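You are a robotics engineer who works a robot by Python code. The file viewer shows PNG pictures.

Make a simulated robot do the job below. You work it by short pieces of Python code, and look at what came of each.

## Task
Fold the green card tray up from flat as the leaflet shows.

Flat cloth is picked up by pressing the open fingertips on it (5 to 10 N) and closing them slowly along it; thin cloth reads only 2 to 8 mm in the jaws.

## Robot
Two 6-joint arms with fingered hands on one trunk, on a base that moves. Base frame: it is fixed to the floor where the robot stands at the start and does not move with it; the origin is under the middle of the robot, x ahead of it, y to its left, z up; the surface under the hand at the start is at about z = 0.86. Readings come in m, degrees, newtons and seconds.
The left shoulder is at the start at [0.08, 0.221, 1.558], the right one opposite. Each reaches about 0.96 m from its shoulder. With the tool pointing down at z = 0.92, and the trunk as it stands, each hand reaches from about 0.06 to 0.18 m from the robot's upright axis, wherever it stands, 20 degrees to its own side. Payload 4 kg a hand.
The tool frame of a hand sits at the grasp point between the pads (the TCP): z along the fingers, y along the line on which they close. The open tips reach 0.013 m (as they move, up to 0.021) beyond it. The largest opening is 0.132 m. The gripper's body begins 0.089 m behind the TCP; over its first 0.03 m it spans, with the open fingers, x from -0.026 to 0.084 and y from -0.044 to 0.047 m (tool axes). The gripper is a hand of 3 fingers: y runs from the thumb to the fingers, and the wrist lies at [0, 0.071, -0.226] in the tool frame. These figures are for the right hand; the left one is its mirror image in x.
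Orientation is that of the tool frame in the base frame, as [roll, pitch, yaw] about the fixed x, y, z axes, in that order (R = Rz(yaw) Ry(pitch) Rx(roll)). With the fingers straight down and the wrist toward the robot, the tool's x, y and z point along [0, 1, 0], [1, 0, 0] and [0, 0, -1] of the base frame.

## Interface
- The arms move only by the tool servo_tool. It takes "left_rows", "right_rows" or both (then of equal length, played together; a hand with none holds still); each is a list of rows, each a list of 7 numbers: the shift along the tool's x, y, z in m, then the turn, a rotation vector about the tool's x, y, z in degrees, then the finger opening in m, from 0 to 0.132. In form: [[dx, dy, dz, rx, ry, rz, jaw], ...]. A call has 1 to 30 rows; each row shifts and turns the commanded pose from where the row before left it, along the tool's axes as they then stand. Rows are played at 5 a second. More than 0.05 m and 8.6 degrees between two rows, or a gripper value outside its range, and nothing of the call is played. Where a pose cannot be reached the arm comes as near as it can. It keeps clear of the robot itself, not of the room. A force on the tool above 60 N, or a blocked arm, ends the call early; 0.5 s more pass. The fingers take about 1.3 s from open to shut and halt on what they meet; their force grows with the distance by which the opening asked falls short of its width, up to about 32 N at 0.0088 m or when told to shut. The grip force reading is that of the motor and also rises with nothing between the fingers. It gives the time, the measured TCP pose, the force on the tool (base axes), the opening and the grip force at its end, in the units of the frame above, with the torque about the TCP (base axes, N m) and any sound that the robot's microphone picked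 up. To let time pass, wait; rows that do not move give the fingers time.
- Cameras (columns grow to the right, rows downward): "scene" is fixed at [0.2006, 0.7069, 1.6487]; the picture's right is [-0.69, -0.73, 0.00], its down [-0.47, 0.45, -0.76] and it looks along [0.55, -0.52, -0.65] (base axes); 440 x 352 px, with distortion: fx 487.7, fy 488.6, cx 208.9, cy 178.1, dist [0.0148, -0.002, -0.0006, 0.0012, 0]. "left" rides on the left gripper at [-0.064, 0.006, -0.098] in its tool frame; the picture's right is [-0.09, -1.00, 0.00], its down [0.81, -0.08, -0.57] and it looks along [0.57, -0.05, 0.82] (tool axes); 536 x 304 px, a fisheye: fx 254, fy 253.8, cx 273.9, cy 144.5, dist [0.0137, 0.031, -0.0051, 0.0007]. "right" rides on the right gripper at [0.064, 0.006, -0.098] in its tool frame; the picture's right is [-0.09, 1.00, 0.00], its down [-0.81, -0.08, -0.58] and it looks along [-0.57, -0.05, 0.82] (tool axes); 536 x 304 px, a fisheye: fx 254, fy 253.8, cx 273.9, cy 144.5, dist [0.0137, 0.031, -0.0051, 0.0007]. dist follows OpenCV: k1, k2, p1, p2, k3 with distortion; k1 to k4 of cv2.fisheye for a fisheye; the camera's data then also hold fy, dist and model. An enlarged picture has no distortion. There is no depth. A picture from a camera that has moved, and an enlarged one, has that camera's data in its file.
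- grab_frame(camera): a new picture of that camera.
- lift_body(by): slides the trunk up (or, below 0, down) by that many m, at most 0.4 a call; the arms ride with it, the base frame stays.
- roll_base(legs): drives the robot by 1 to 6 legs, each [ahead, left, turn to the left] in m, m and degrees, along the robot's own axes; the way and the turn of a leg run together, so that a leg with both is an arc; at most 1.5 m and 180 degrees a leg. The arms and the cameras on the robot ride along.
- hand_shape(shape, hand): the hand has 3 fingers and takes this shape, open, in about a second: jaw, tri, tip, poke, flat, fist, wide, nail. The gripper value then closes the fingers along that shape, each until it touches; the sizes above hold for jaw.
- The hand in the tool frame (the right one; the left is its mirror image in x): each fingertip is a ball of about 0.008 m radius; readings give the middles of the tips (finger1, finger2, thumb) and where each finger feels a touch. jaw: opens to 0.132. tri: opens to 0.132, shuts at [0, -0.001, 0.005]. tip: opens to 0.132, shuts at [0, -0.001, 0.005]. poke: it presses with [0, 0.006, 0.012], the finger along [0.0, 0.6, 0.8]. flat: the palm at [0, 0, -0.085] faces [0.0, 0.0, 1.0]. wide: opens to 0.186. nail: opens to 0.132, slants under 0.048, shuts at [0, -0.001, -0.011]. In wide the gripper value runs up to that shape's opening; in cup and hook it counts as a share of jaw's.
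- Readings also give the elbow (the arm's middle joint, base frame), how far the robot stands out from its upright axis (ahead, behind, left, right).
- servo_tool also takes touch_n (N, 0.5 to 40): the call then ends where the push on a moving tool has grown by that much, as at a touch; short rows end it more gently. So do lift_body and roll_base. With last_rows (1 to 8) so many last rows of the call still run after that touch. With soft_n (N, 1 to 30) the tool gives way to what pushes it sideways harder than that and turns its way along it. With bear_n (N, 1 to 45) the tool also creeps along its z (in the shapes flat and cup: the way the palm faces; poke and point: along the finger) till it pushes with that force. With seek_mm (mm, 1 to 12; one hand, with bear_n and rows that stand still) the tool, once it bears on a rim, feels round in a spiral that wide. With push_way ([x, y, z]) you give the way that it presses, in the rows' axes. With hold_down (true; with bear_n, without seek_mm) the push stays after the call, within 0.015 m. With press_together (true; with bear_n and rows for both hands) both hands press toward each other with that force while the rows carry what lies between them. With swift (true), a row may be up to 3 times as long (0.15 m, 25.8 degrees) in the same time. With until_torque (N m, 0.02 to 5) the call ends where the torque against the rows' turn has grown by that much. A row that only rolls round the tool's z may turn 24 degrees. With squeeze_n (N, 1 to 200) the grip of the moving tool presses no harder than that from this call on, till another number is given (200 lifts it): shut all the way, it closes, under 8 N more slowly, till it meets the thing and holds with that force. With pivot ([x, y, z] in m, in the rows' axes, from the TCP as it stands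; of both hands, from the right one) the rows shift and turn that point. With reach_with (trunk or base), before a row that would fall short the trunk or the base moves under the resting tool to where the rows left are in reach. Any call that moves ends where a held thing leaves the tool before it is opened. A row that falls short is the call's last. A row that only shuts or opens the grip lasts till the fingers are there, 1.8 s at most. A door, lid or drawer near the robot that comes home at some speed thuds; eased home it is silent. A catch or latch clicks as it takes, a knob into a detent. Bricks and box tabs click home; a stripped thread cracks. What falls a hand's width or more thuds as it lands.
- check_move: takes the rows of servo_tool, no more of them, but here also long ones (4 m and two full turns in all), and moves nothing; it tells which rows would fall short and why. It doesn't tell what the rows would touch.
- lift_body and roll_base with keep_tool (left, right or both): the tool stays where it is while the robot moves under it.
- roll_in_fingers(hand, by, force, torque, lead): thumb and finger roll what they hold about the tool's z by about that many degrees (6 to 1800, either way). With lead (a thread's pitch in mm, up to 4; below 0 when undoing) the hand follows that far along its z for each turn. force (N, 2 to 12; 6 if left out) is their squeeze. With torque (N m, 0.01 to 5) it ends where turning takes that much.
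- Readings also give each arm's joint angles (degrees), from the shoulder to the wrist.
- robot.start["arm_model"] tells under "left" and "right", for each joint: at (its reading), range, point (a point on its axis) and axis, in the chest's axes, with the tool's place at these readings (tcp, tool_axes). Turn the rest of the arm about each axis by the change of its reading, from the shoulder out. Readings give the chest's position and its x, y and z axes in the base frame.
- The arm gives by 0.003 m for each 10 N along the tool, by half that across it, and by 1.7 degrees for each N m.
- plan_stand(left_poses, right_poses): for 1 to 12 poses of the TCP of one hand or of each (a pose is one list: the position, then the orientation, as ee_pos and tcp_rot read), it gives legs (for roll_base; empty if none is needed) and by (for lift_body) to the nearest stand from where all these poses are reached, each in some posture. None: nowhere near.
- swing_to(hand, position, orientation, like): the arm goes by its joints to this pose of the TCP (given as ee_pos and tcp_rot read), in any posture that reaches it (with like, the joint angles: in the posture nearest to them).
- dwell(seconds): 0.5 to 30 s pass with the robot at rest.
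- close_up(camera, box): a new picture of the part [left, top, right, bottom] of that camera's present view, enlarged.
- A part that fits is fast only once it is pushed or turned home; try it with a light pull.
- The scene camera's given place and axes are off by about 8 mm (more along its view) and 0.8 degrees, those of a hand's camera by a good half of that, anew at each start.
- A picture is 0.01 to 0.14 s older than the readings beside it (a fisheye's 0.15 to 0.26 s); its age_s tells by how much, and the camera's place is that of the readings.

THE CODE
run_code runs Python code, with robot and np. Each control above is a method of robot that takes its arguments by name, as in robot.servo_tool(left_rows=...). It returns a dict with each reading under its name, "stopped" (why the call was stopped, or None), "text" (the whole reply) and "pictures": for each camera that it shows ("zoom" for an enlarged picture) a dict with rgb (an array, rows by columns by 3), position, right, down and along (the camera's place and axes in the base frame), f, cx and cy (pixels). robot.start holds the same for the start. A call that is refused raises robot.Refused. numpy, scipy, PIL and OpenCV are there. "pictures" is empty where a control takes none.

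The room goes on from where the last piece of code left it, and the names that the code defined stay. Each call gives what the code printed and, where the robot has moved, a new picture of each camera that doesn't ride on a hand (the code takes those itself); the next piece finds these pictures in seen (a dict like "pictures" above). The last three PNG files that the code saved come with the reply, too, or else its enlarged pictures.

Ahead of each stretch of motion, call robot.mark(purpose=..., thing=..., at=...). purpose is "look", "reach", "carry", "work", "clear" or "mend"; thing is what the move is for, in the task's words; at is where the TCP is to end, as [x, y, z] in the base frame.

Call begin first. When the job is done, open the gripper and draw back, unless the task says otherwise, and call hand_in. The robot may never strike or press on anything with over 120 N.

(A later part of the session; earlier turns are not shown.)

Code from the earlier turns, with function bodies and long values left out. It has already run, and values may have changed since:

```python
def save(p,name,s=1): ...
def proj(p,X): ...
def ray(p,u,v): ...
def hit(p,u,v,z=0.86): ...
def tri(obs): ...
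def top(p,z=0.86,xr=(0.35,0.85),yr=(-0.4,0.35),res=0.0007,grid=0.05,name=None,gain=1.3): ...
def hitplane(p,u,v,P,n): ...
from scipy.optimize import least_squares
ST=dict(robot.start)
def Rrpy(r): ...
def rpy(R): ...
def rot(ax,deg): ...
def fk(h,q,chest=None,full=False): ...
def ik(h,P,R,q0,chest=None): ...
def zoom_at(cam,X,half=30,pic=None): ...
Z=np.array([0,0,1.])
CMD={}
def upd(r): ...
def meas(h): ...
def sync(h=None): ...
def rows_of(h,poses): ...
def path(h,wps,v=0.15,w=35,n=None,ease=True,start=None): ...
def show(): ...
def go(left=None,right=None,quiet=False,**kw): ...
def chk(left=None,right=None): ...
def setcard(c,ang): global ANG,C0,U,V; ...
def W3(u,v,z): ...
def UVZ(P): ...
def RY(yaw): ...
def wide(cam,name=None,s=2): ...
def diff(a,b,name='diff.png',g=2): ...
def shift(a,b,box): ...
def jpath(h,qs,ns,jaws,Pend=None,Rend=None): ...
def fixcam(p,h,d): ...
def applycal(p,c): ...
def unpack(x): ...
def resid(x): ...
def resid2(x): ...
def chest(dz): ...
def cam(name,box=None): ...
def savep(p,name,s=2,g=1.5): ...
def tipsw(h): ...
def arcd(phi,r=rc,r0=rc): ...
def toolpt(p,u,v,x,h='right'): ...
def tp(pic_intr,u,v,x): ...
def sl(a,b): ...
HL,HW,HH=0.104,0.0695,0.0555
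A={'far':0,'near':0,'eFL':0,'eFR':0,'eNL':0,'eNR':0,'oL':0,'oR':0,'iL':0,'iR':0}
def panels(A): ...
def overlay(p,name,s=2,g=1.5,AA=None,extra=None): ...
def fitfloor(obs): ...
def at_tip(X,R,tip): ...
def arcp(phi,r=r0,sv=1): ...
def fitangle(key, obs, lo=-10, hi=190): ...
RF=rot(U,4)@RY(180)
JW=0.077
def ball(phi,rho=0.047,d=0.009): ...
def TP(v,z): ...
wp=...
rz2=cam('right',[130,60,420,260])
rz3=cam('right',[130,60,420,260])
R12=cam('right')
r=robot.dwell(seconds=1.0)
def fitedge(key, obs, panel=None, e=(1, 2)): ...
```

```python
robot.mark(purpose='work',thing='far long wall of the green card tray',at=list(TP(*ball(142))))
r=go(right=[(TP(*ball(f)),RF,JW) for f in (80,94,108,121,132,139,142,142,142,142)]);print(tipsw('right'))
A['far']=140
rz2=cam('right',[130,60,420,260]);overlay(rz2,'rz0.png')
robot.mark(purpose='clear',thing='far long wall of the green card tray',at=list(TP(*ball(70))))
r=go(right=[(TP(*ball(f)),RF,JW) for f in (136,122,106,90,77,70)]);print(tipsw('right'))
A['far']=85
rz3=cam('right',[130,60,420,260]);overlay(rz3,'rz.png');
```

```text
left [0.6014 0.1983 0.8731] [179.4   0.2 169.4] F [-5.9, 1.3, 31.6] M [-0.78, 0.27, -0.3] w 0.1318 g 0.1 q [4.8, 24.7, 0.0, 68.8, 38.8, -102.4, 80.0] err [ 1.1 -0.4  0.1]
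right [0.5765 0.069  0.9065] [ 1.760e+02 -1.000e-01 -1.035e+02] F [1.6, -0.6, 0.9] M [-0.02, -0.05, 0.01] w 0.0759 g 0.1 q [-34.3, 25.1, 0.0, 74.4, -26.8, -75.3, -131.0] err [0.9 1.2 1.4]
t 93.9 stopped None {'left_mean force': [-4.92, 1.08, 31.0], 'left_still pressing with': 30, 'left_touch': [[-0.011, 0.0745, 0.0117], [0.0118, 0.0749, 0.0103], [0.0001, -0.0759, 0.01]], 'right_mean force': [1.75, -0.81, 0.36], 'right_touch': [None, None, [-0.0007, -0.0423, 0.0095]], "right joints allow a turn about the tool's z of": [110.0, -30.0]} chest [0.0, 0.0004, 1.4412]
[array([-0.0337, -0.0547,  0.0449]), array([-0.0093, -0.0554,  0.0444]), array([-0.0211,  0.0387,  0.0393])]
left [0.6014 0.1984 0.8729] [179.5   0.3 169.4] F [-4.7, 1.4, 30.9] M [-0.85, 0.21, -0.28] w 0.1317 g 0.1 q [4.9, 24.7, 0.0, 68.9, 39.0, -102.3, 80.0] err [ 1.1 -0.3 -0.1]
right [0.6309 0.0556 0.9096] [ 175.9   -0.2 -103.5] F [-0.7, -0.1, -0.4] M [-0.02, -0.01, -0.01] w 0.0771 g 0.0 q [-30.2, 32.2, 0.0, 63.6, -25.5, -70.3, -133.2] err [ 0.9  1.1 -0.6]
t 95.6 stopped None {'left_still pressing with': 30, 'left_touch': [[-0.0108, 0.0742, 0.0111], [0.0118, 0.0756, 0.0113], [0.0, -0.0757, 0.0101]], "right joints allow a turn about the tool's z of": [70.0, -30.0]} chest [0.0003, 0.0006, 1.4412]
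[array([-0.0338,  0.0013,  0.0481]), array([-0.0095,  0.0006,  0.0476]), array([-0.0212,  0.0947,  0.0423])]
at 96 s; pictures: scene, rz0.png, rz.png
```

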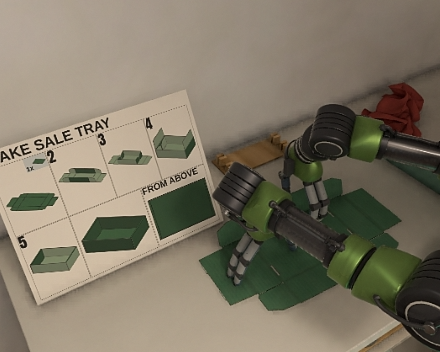

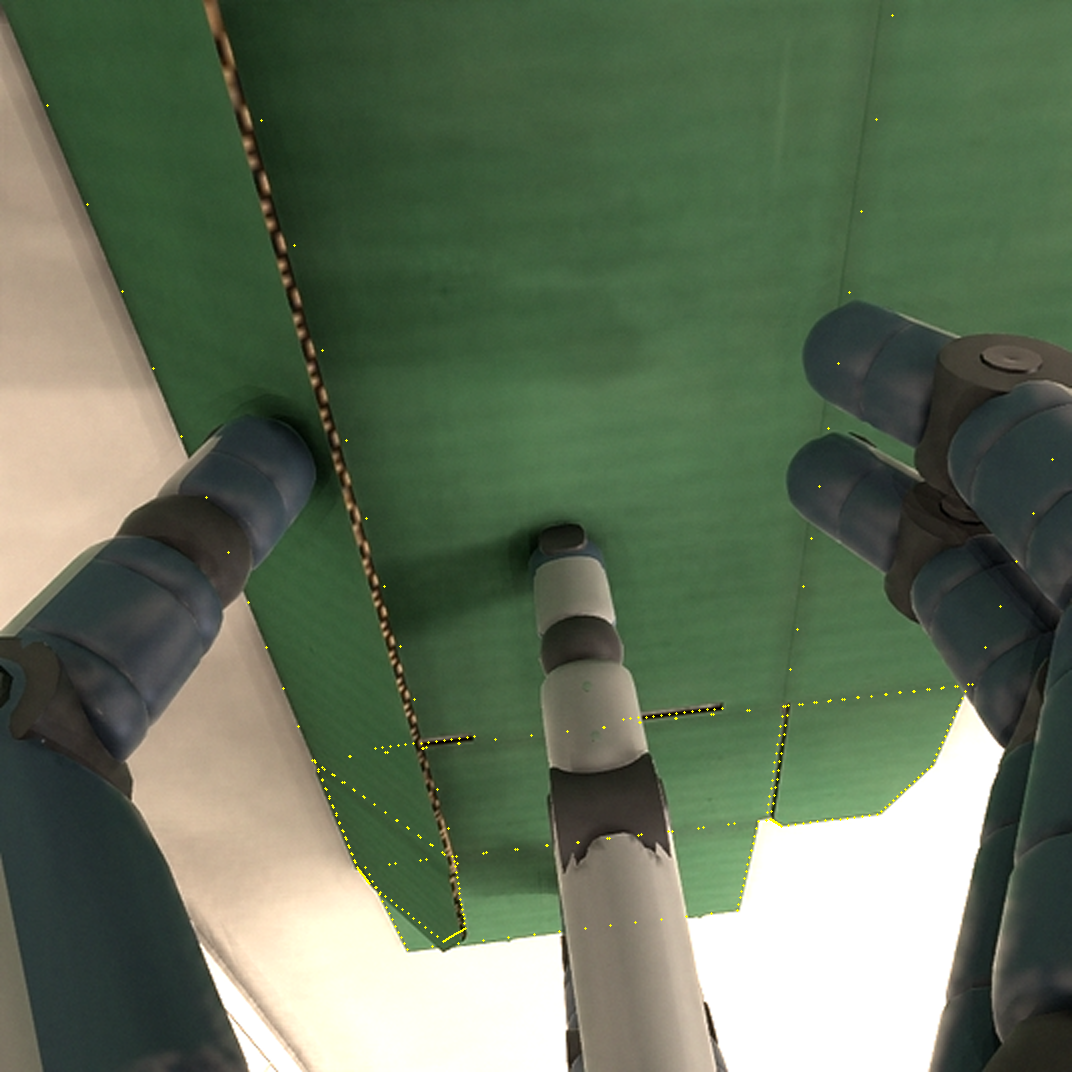

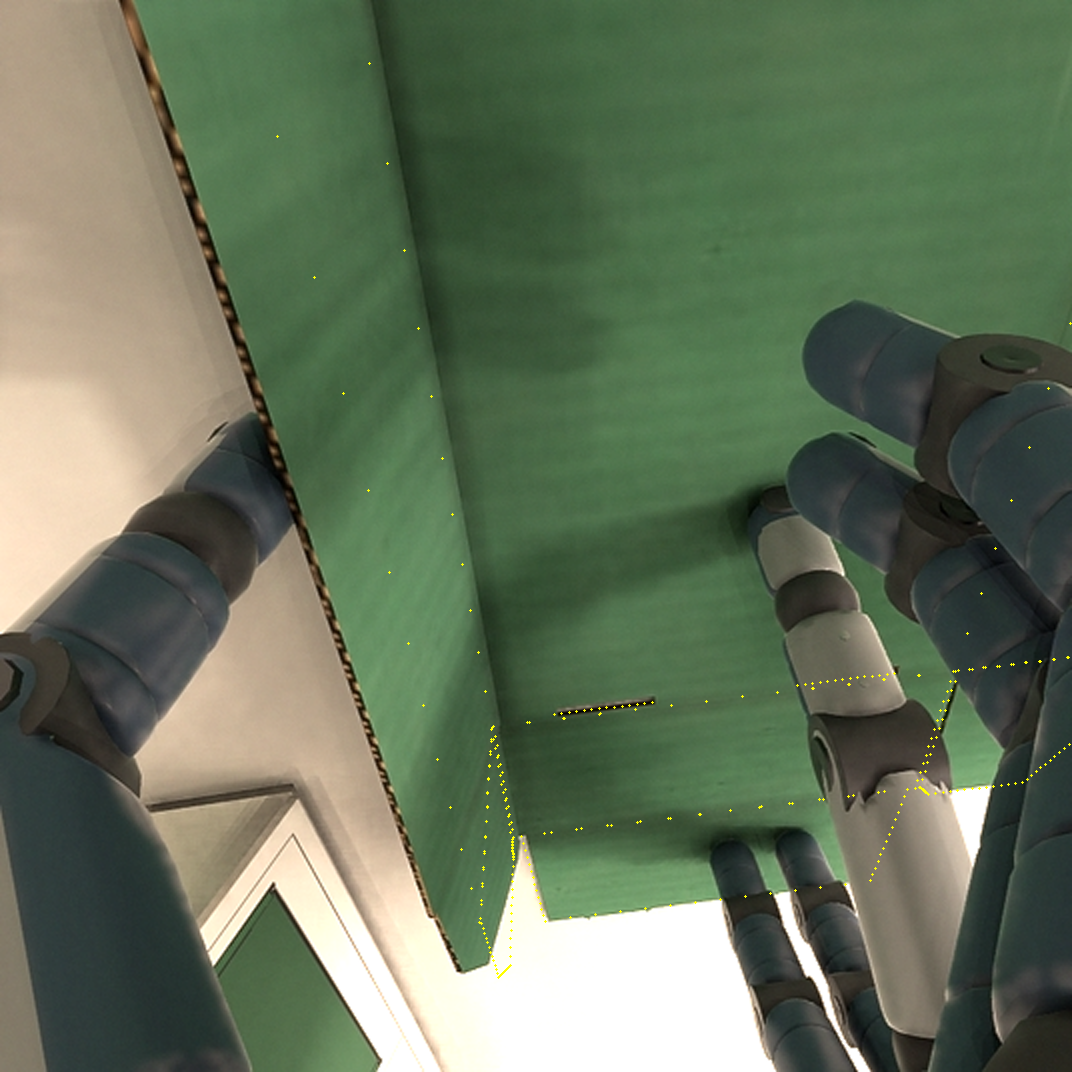

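```python
robot.mark(purpose='work',thing='far long wall of the green card tray',at=list(TP(*ball(165))))
r=go(right=[(TP(*ball(f)),RF,JW) for f in (78,94,110,125,137)],quiet=True)
r=go(right=[(TP(*ball(f)),RF,JW) for f in (143,149,155,160,164,166,166,166,166)],touch_n=5);print(tipsw('right'))
A['far']=163
rz2=cam('right',[130,60,420,260]);overlay(rz2,'rz0.png')
robot.mark(purpose='clear',thing='far long wall of the green card tray',at=list(TP(*ball(70))))
if not r['stopped']:
    r=go(right=[(TP(*ball(f)),RF,JW) for f in (160,145,128,110,92,78,70)]);print(tipsw('right'))
    A['far']=85
    rz3=cam('right',[130,60,420,260]);overlay(rz3,'rz.png');
```

```text
left [0.6015 0.1984 0.8729] [179.6   0.2 169.3] F [-5.2, 1.3, 30.5] M [-0.89, 0.25, -0.3] w 0.1316 g 0.0 q [4.9, 24.8, 0.0, 68.7, 39.0, -102.4, 80.0] err [ 1.2 -0.3 -0.1]
right [0.5713 0.071  0.904 ] [ 176.7    0.  -103.4] F [3.9, -1.5, 1.4] M [-0.05, -0.13, -0.02] w 0.0778 g 0.0 q [-34.9, 24.1, 0.0, 75.4, -27.6, -74.9, -130.4] err [0. 0. 0.]
t 98.6 stopped stopped in row 5 (right hand): the force on the tool changed by as much as was asked; the commanded pose now lies on the row's line, as far along as the tool got {'left_still pressing with': 30, 'left_touch': [[-0.0121, 0.0754, 0.011], [0.0122, 0.0753, 0.011], [-0.0001, -0.0752, 0.0103]], 'right_touch': [None, None, [0.0006, -0.044, 0.0097]], "right joints allow a turn about the tool's z of": [110.0, -30.0], 'stopped in row 5 (right hand)': "the force on the tool changed by as much as was asked; the commanded pose now lies on the row's line, as far along as the tool got"} chest [0.0002, 0.0004, 1.4411]
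[array([-0.0331, -0.0602,  0.0419]), array([-0.0087, -0.0609,  0.0414]), array([-0.0201,  0.0337,  0.0376])]
at 99 s; pictures: scene, rz0.png
```

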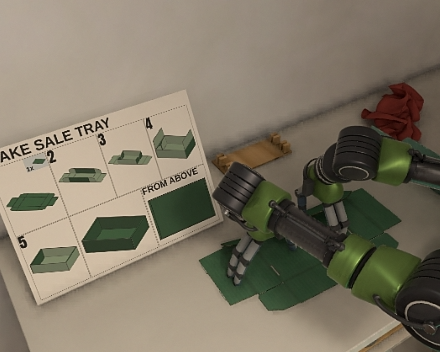

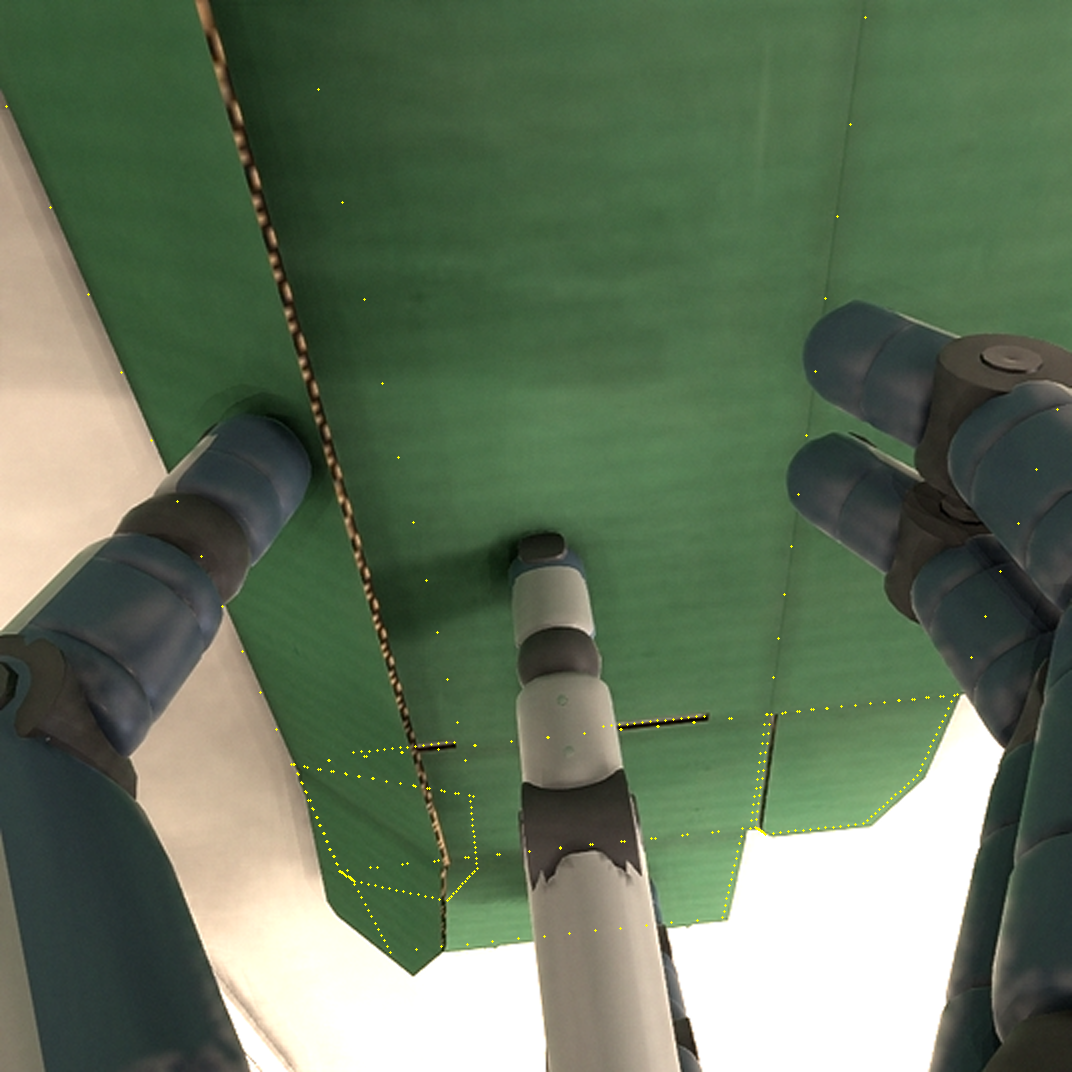

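```python
A['far']=145;fitedge('far',[(rz2,207,2,2),(rz2,330,440,2),(rz2,428,800,2)])
R13=cam('right');overlay(R13,'r0.png')
r=go(right=[(TP(*ball(f)),RF,JW) for f in (140,126,108,90,76,66)]);print(tipsw('right'))
A['far']=78
rz3=cam('right',[130,60,420,260]);overlay(rz3,'rz.png')
R13=cam('right');overlay(R13,'r.png');
```

```text
far 145.1 [ 0.  -0.2  0.2]
left [0.6016 0.1986 0.8731] [179.4   0.3 169.3] F [-5.2, 1.1, 30.9] M [-0.81, 0.2, -0.3] w 0.1319 g 0.0 q [4.9, 24.7, 0.0, 68.9, 38.9, -102.3, 80.0] err [ 1.3 -0.1  0.1]
right [0.6316 0.0533 0.9084] [ 1.754e+02  1.000e-01 -1.033e+02] F [-0.3, -0.5, -0.1] M [0.03, -0.02, 0.01] w 0.0771 g 0.2 q [-29.7, 32.5, 0.0, 62.8, -24.9, -69.7, -133.6] err [-1.2 -0.5  0. ]
t 100.4 stopped None {'left_still pressing with': 30, 'left_touch': [[-0.0105, 0.0745, 0.0103], [0.0121, 0.0738, 0.0108], [-0.0001, -0.0753, 0.0095]], "right joints allow a turn about the tool's z of": [60.0, -30.0]} chest [0.0002, 0.0007, 1.4412]
[array([-0.0361,  0.0026,  0.0473]), array([-0.0117,  0.0018,  0.0469]), array([-0.0227,  0.0955,  0.0411])]
at 100 s; pictures: scene, r0.png, rz.png, r.png
```

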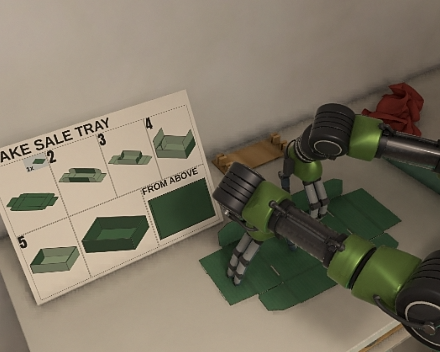

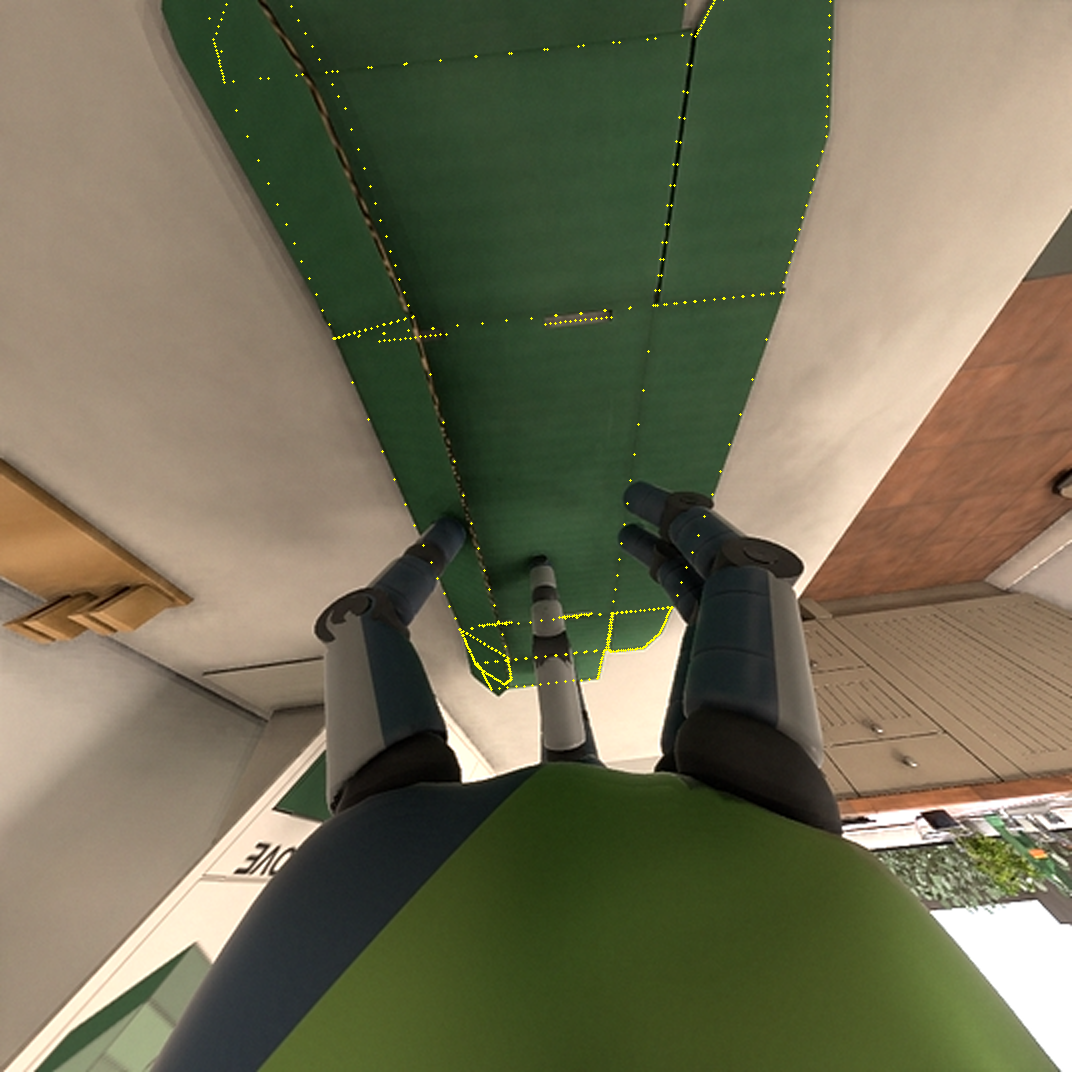

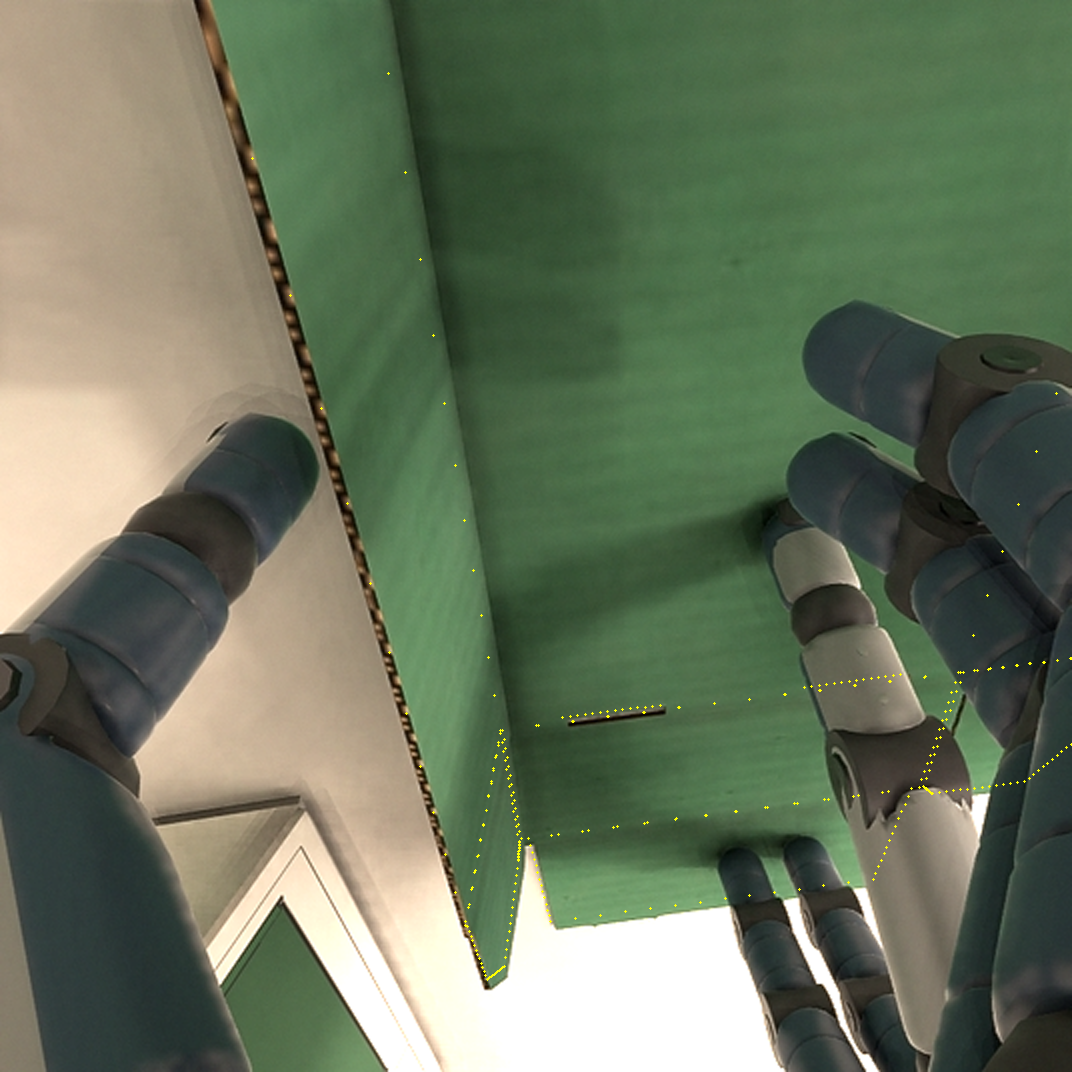

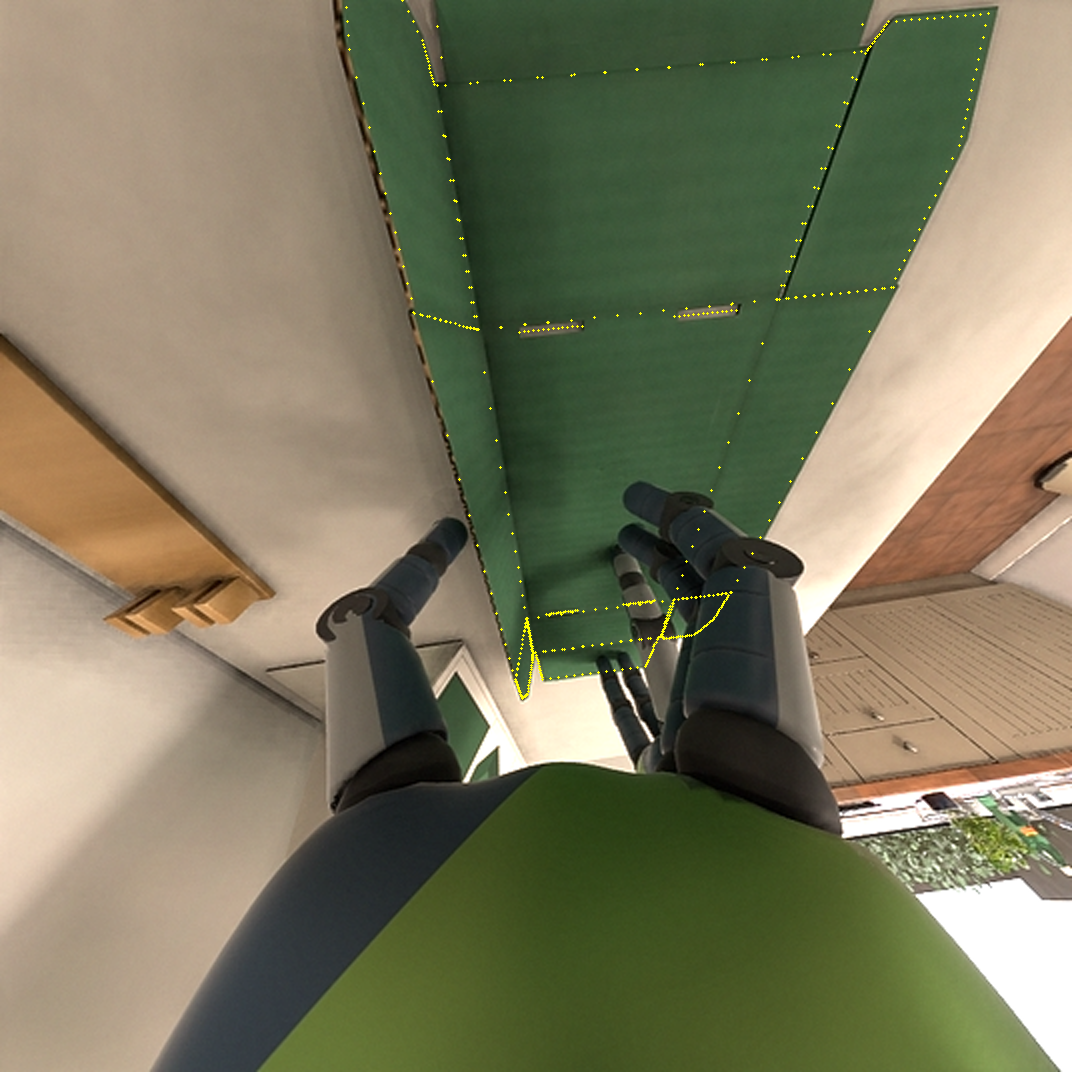

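```python
a_=toolpt(rz3,860/2,355/2,.012);b_=toolpt(rz3,1010/2,358/2,.0215);print('finger slant at .077',a_,b_,sl(a_,b_))
a_=toolpt(rz3,262/2,468/2,0);b_=toolpt(rz3,192/2,540/2,0);print('thumb',a_,b_,sl(a_,b_))
fitfloor([(R13,480,329,2,(-HL,HW)),(R13,783,298,2,(-HL,-HW)),(rz3,569,724,2,(0.1016,0.0508)),(rz3,665,712,2,(0.1016,0.0217))])
sync('right');P,R=CMD['right']
RN=rot(U,-4)@RY(180);JW=0.08;tipF=(0,0.048,0.005);uu=-0.02
def TN(v,z): return at_tip(W3(uu,v,z),RN,tipF)
T=TN(-0.135,0.016)
wps=[(P+Z*0.033,R,0.077),(W3(uu,-0.02,0.074),RY(180),0.078),(TN(-0.13,0.04),RN,JW),(T,RN,JW)]
pr=path('right',wps,v=0.11)
for p,r_,j in pr: print(UVZ(p+r_@np.array([0,-0.048,0.004])).round(3),end=' ')
c_=chk(right=pr)
robot.mark(purpose='reach',thing='near long wall of the green card tray',at=list(T-Z*0.006))
if 'every row' in c_['text']:
    r=go(right=pr);print(ST['right_fingertips'],tipsw('right'))
    rz2=cam('right',[130,60,420,260]);overlay(rz2,'rz.png')
    R13=cam('right');overlay(R13,'r.png');
```

```text
finger slant at .077 [12.  44.3  1.2] [ 21.5  52.7 -20. ] (np.float64(21.6), np.float64(22.8))
thumb [ -0.  -48.1   2.4] [  0.  -53.5 -14.9] (np.float64(17.3), np.float64(18.1))
card [0.5883 0.0895 0.    ] -13.66 [ 0.1  1.9  1.4  1.6 -0.7 -1.7 -0.8 -1.8]
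[-0.025  0.098  0.052] [-0.025  0.098  0.071] [-0.024  0.094  0.074] [-0.023  0.074  0.073] [-0.021  0.047  0.072] [-0.02   0.024  0.069] [-0.02   0.001  0.065] [-0.02  -0.021  0.058] [-0.02  -0.034  0.048] [-0.02  -0.038  0.033] [-0.02  -0.039  0.024] every row is in reach
right fingertips at the last pose, as now bent (base frame): [[0.453, 0.089, 0.874], [0.458, 0.112, 0.874], [0.545, 0.079, 0.882]]
left [0.6016 0.1984 0.8728] [179.5   0.4 169.5] F [-3.2, 0.5, 29.2] M [-0.8, 0.18, -0.28] w 0.1307 g 0.1 q [4.9, 24.7, 0.0, 68.7, 38.9, -102.2, 79.9] err [ 1.3 -0.3 -0.2]
right [0.4993 0.0904 0.8826] [-176.1    0.  -103.8] F [0.4, 0.0, 0.0] M [0.01, 0.01, -0.02] w 0.0797 g 0.2 q [-44.5, 14.2, 0.0, 84.8, -37.5, -75.8, -119.9] err [ 0.7 -0.3 -1.7]
t 103.2 stopped None {'left_still pressing with': 30, 'left_touch': [[-0.0109, 0.0752, 0.0103], [0.0123, 0.0757, 0.0111], [0.0007, -0.0761, 0.0099]], "right joints allow a turn about the tool's z of": [70.0, -40.0]} chest [-0.0006, 0.0002, 1.4402]
[[0.0119, 0.0479, 0.0046], [-0.012, 0.0471, 0.005], [0.0, -0.049, 0.0043]] [array([-0.0319, -0.1342,  0.0148]), array([-0.008 , -0.1334,  0.0144]), array([-0.0202, -0.0375,  0.0216])]
at 103 s; pictures: scene, rz.png, r.png
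```

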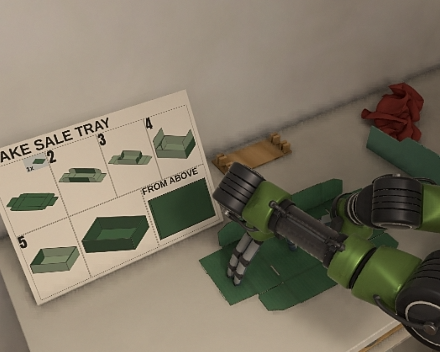

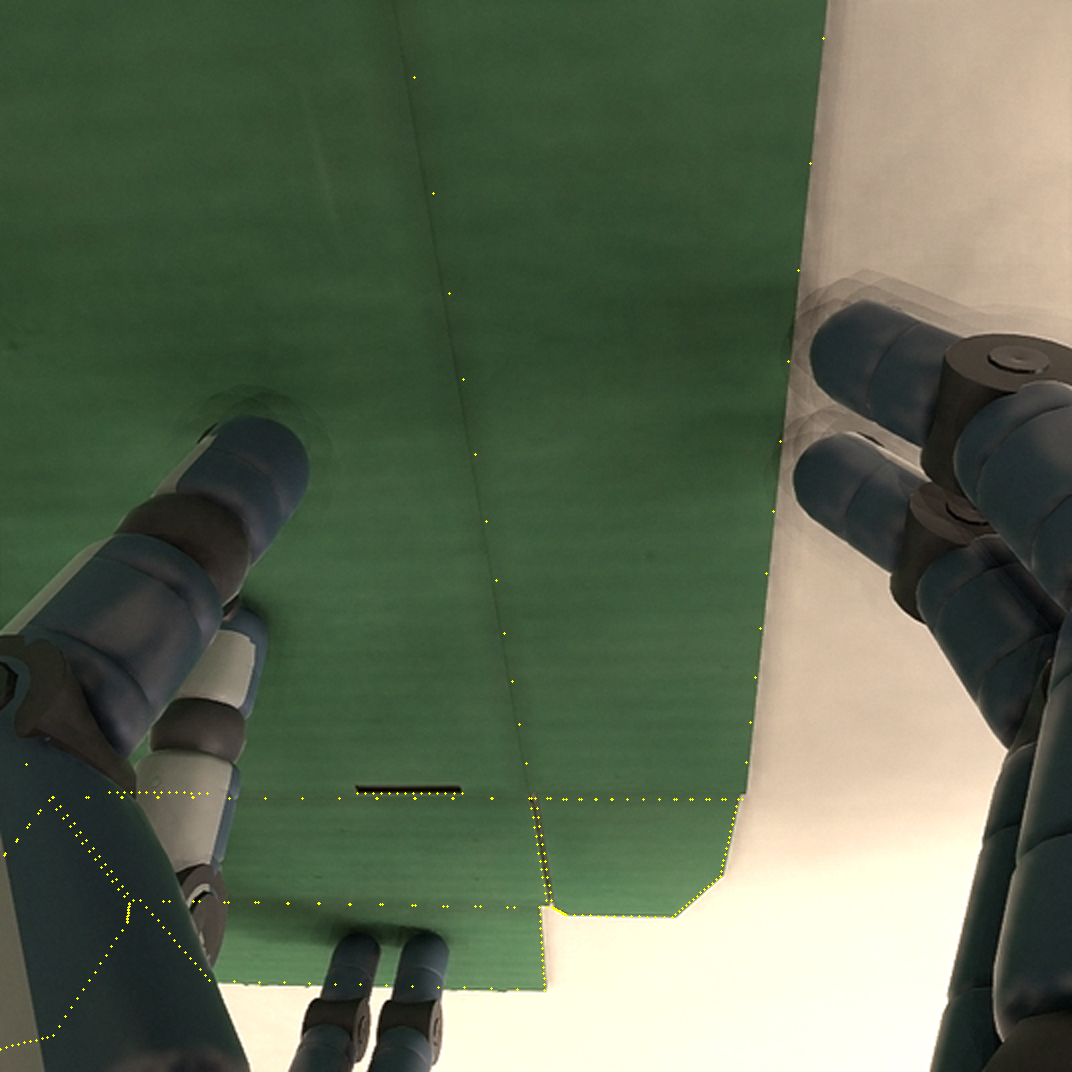

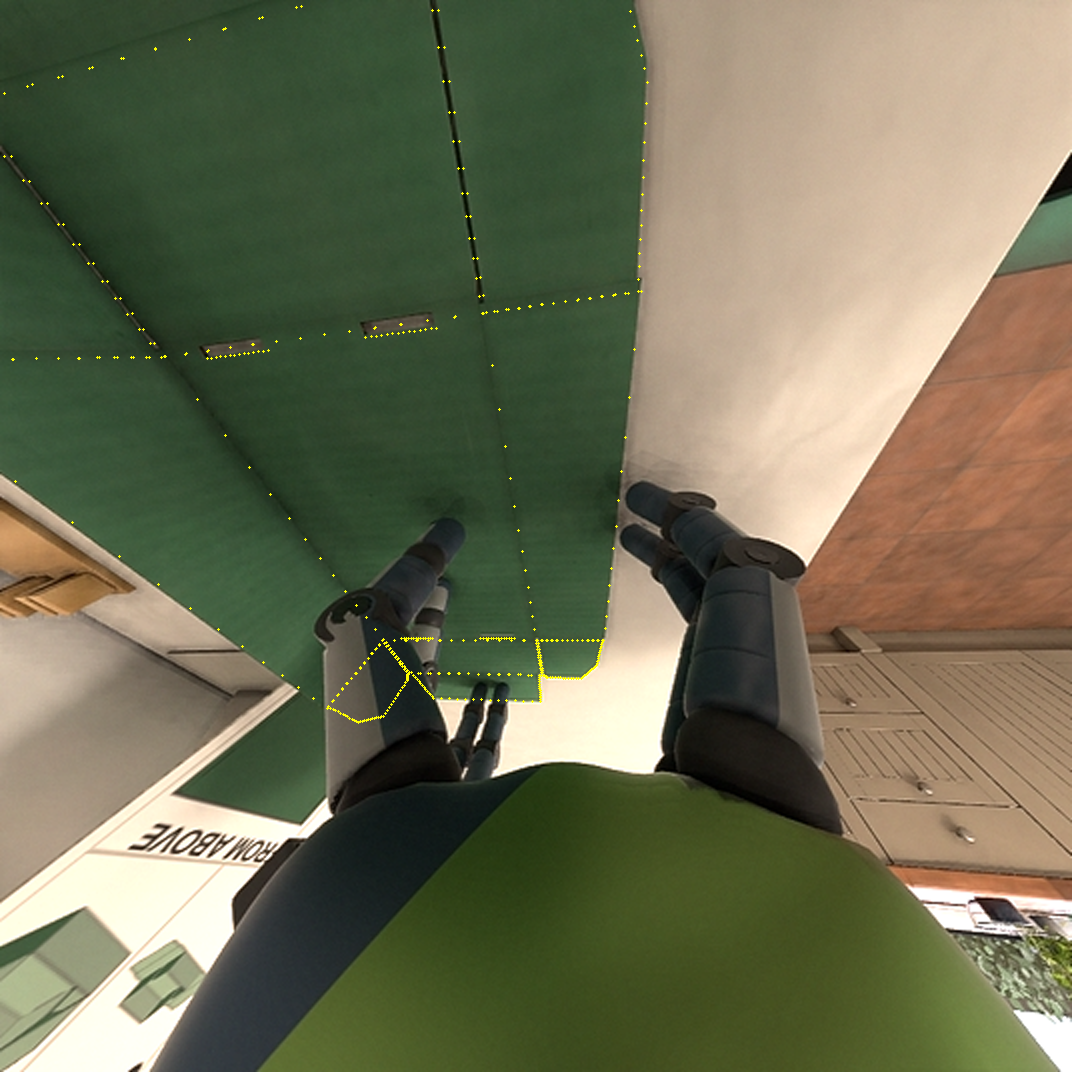

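```python
sync('right');P,R=CMD['right'];JW=0.074
robot.mark(purpose='work',thing='near long wall of the green card tray',at=list(TN(-0.11,0.045)))
r=go(right=[(P-Z*0.002,R,JW),(P-Z*0.0035,R,JW)]+[(P-Z*0.0035+V*e,R,JW) for e in (0.0,0.002,0.005,0.008,0.009)],bear_n=5,push_way=[float(t) for t in R.T@(-Z)]);print(ST['right_fingertips'],tipsw('right'))
P,R=CMD['right'];pw=[float(t) for t in R.T@(V)]
r=go(right=[(P,R,JW)]*4,bear_n=11,push_way=pw);print(tipsw('right'))
if tipsw('right')[0][1]<-0.117 and ST['right_contact_force'][0]<-5:
    P,R=CMD['right']
    ps=[(P+arcp(f,sv=-1)-arcp(0,sv=-1),R,JW) for f in (1,2,3.5,5,7,9,11,13,15,17,19,21,23,25,25)]
    r=go(right=ps,bear_n=11,push_way=pw);print(tipsw('right'))
    A['near']=24
rz2=cam('right',[130,60,420,260]);overlay(rz2,'rz.png');
```

```text
left [0.6016 0.1984 0.873 ] [179.6   0.4 169.5] F [-2.9, 0.5, 28.4] M [-0.85, 0.19, -0.27] w 0.1319 g 0.1 q [4.9, 24.8, 0.0, 68.6, 39.0, -102.2, 79.9] err [ 1.3 -0.3  0. ]
right [0.5078 0.0875 0.8783] [-176.8    0.  -103.5] F [-1.4, -0.8, 5.5] M [0.04, 0.31, 0.04] w 0.0774 g 0.1 q [-43.5, 15.1, 0.0, 82.9, -36.7, -74.5, -120.4] err [0. 0. 0.]
t 105.2 stopped None {'left_still pressing with': 30, 'left_touch': [[-0.0112, 0.0734, 0.0108], [0.0127, 0.076, 0.011], [-0.0001, -0.0753, 0.0104]], 'right_touch': [[0.0128, 0.0492, 0.0137], [-0.0117, 0.0489, 0.0132], None], "right joints allow a turn about the tool's z of": [70.0, -40.0]} chest [-0.002, 0.0004, 1.4399]
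[[0.0117, 0.0485, 0.0061], [-0.012, 0.048, 0.0057], [0.0006, -0.0463, 0.0043]] [array([-0.0328, -0.1258,  0.0095]), array([-0.0091, -0.1254,  0.0099]), array([-0.0214, -0.0313,  0.0166])]
left [0.6016 0.1985 0.873 ] [179.6   0.6 169.5] F [-1.2, 0.4, 28.0] M [-0.84, 0.19, -0.2] w 0.1319 g 0.0 q [4.9, 24.8, 0.0, 68.6, 39.0, -102.0, 79.9] err [ 1.3 -0.2  0. ]
right [0.5104 0.0882 0.8773] [-177.1    0.  -103.7] F [-7.8, 1.3, 6.8] M [0.13, 0.44, 0.0] w 0.0767 g 0.1 q [-43.0, 15.5, 0.0, 82.4, -36.2, -74.3, -120.7] err [0. 0. 0.]
t 106.6 stopped None {'left_mean force': [-1.85, 1.01, 28.02], 'left_still pressing with': 30, 'left_touch': [[-0.011, 0.0733, 0.011], [0.0119, 0.0761, 0.0116], [-0.0001, -0.0752, 0.0098]], 'right_mean force': [-5.73, 1.21, 7.24], 'right_touch': [[0.0098, 0.0487, 0.0123], [-0.0133, 0.0492, 0.0134], None], "right joints allow a turn about the tool's z of": [80.0, -40.0]} chest [-0.0018, 0.0004, 1.4406]
[array([-0.0318, -0.1231,  0.01  ]), array([-0.0074, -0.1232,  0.0098]), array([-0.0203, -0.029 ,  0.0153])]
left [0.6032 0.1985 0.8735] [179.6   0.7 170.4] F [2.0, 0.9, 30.2] M [-0.86, 0.14, 0.27] w 0.132 g 0.0 q [4.9, 24.7, 0.0, 68.7, 39.1, -101.4, 80.5] err [ 2.9 -0.2  0.5]
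right [0.514  0.0853 0.8972] [-176.7   -0.2 -103.5] F [-10.2, 0.2, 1.5] M [0.02, 0.19, 0.15] w 0.0729 g 0.1 q [-42.7, 15.8, 0.0, 85.2, -36.0, -76.5, -123.1] err [0. 0. 0.]
t 110.0 stopped None {'left_still pressing with': 30, 'left_touch': [[-0.0115, 0.0742, 0.011], [0.0125, 0.076, 0.0111], [0.0001, -0.0751, 0.0108]], 'right_touch': [[0.0066, 0.0467, 0.014], [-0.0161, 0.0463, 0.0138], None], "right joints allow a turn about the tool's z of": [70.0, -40.0]} chest [-0.0013, 0.0002, 1.4398]
[array([-0.0334, -0.1151,  0.0298]), array([-0.0099, -0.1159,  0.0297]), array([-0.0221, -0.0248,  0.0356])]
at 110 s; pictures: scene, rz.png
```

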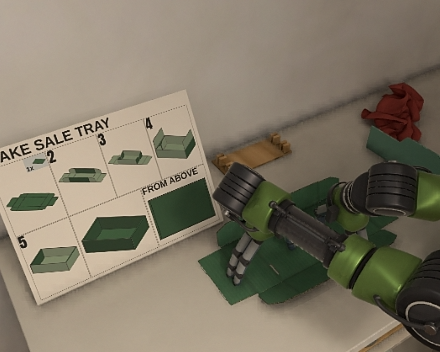

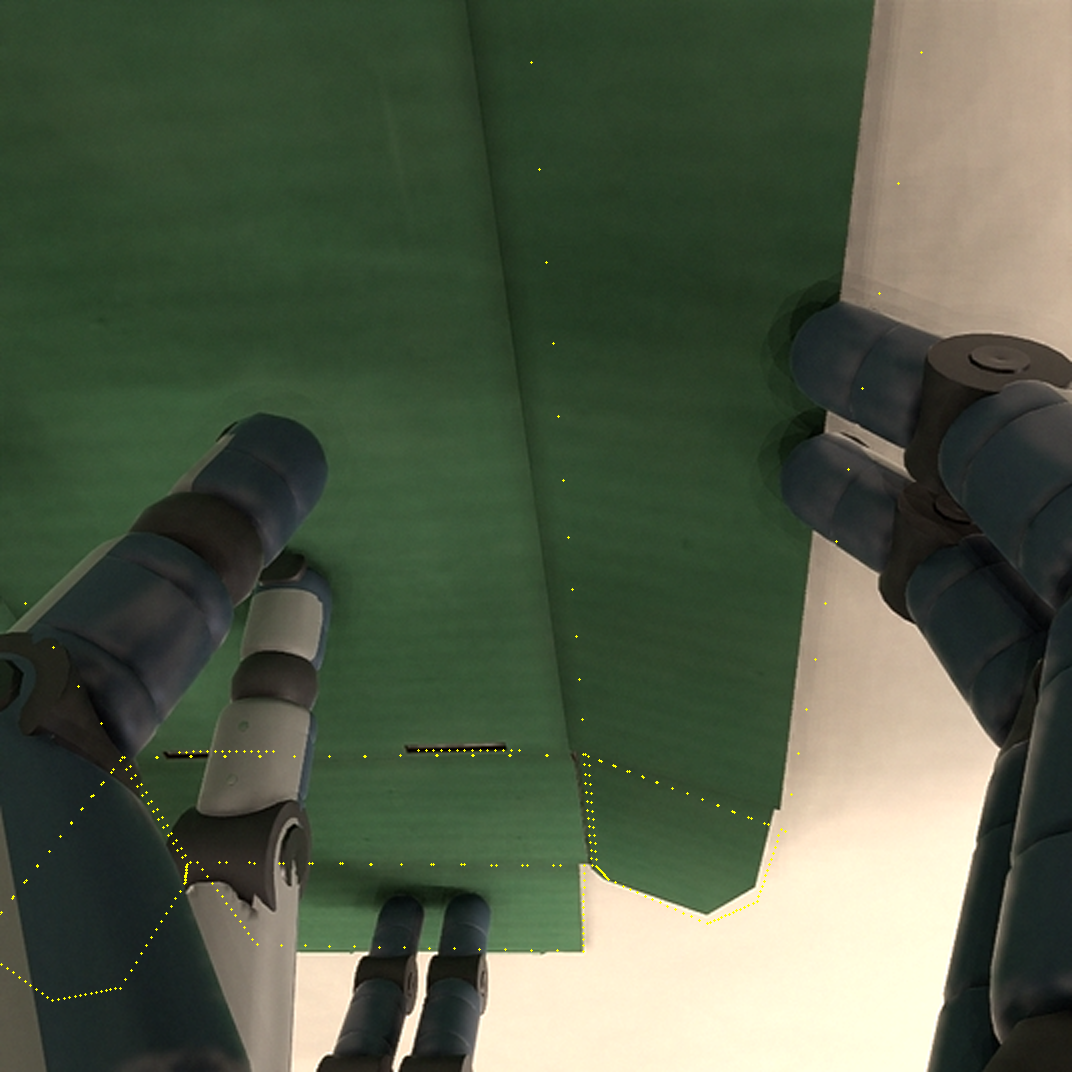

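```python
P,R=CMD['right']
ps=[(P+arcp(f,sv=-1)-arcp(21,sv=-1),R,JW) for f in (23,25.5,28,31,34,37,40,43,46,48.5,50,50)]
r=go(right=ps,bear_n=10,push_way=pw);print(tipsw('right'))
A['near']=47
rz2=cam('right',[130,60,420,260]);overlay(rz2,'rz.png')
R13=cam('right');overlay(R13,'r.png');
```

```text
left [0.6033 0.1987 0.8735] [179.5   0.5 170.3] F [-1.1, 1.0, 31.5] M [-0.72, 0.22, 0.24] w 0.1316 g 0.1 q [4.8, 24.7, 0.0, 68.8, 39.0, -101.5, 80.6] err [3.  0.  0.5]
right [0.5496 0.0779 0.9228] [-176.3    0.  -103.8] F [0.1, 0.7, 0.2] M [0.02, -0.01, -0.02] w 0.0731 g 0.1 q [-39.6, 19.4, 0.0, 84.0, -34.8, -76.5, -126.7] err [0. 0. 0.]
t 113.0 stopped None {'left_still pressing with': 30, 'left_touch': [[-0.011, 0.0734, 0.0115], [0.013, 0.0764, 0.0109], [-0.0004, -0.0767, 0.01]], "right joints allow a turn about the tool's z of": [70.0, -40.0]} chest [0.0, -0.0005, 1.4402]
[array([-0.0316, -0.0797,  0.0545]), array([-0.008 , -0.0782,  0.0546]), array([-0.0211,  0.0116,  0.0615])]
at 113 s; pictures: scene, rz.png, r.png
```

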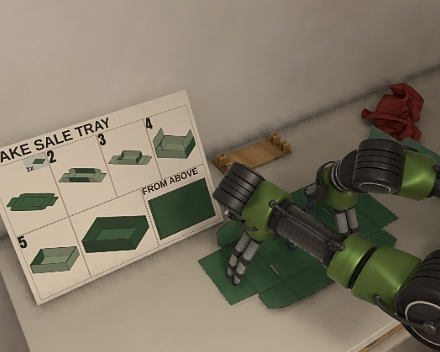

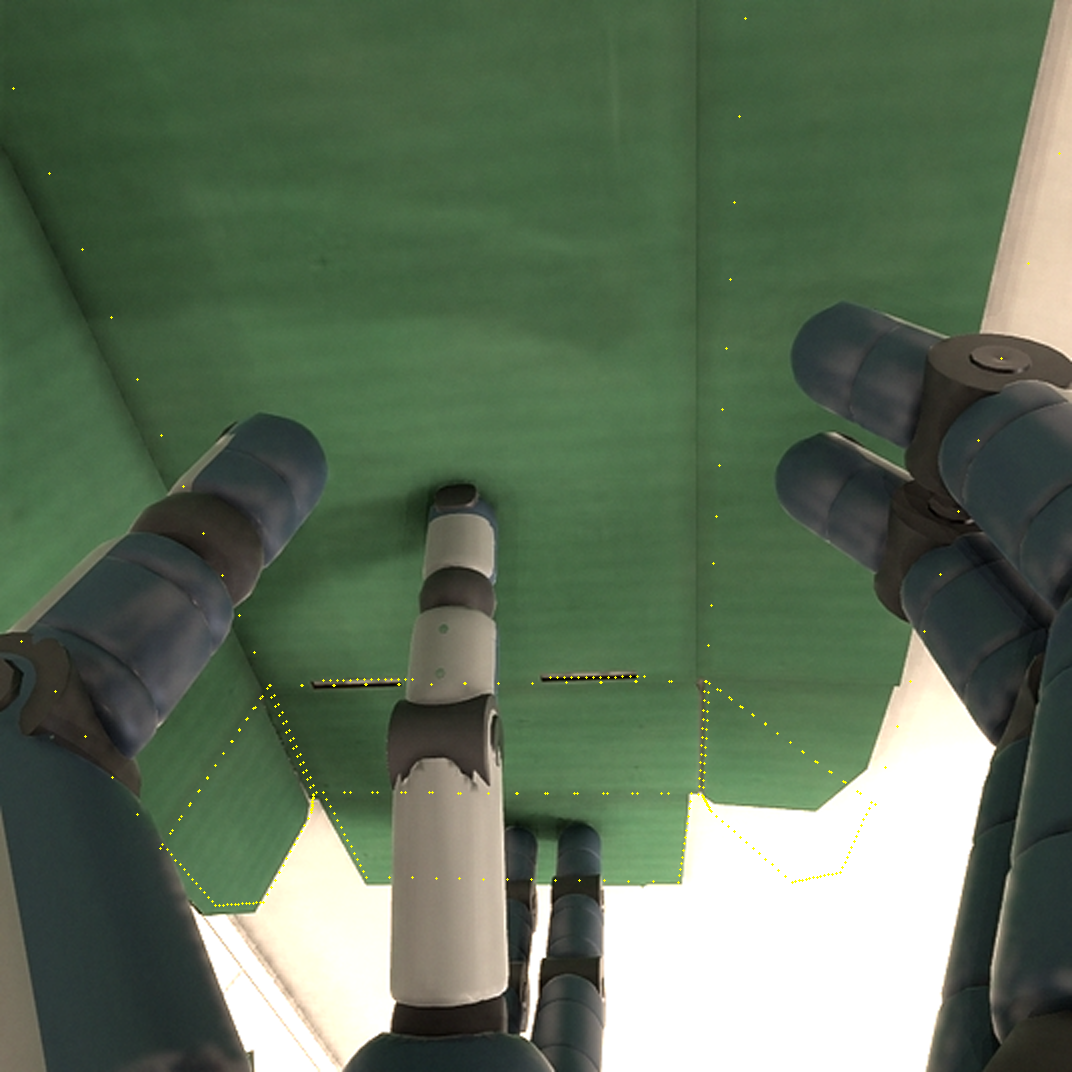

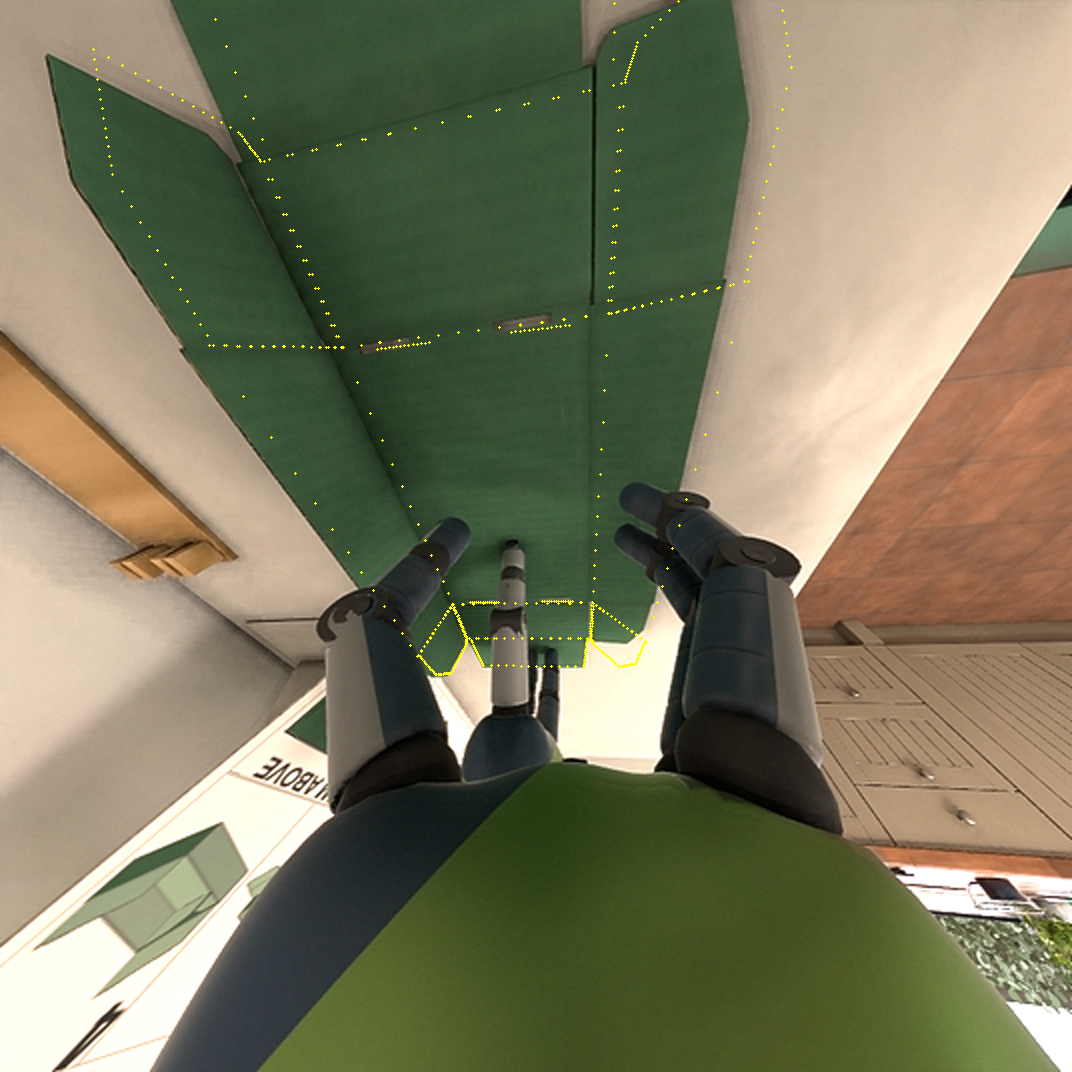

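```python
fitfloor([(R13,593,303,2,(-HL,-HW)),(R13,361,349,2,(-0.1016,0.0508)),(R13,551,319,2,(-0.1016,-0.0508)),(rz2,312,685,2,(0.1016,0.0508)),(rz2,637,676,2,(0.1016,-0.0508)),(rz2,698,681,2,(HL,-HW))])
A['near']=5
fitangle('near',[(rz2,900,686,2,'near',1),(rz2,816,810,2,'eNL',3),(rz2,871,768,2,'eNL',4)])
fitangle('far',[(R13,181,349,2,'far',2),(R13,47,55,2,'eFR',3)])
overlay(rz2,'rz.png');print(tipsw('left'))
```

```text
card [0.5938 0.0878 0.    ] -12.19 [ 1.3  2.  -0.1  1.7 -0.2  1.5 -1.5 -1.2  0.5 -1.7 -0.  -2.3]
near 7.1 [-6.8  3.3 -6.1 -0.9 -9.5  0.9]
far 74.4 [ 7.8  6.2 20.  18.3]
[array([ 0.1855, -0.0051,  0.01  ]), array([ 0.183 , -0.0292,  0.0076]), array([ 0.0356, -0.0107,  0.0091])]
at 113 s; pictures: rz.png
```

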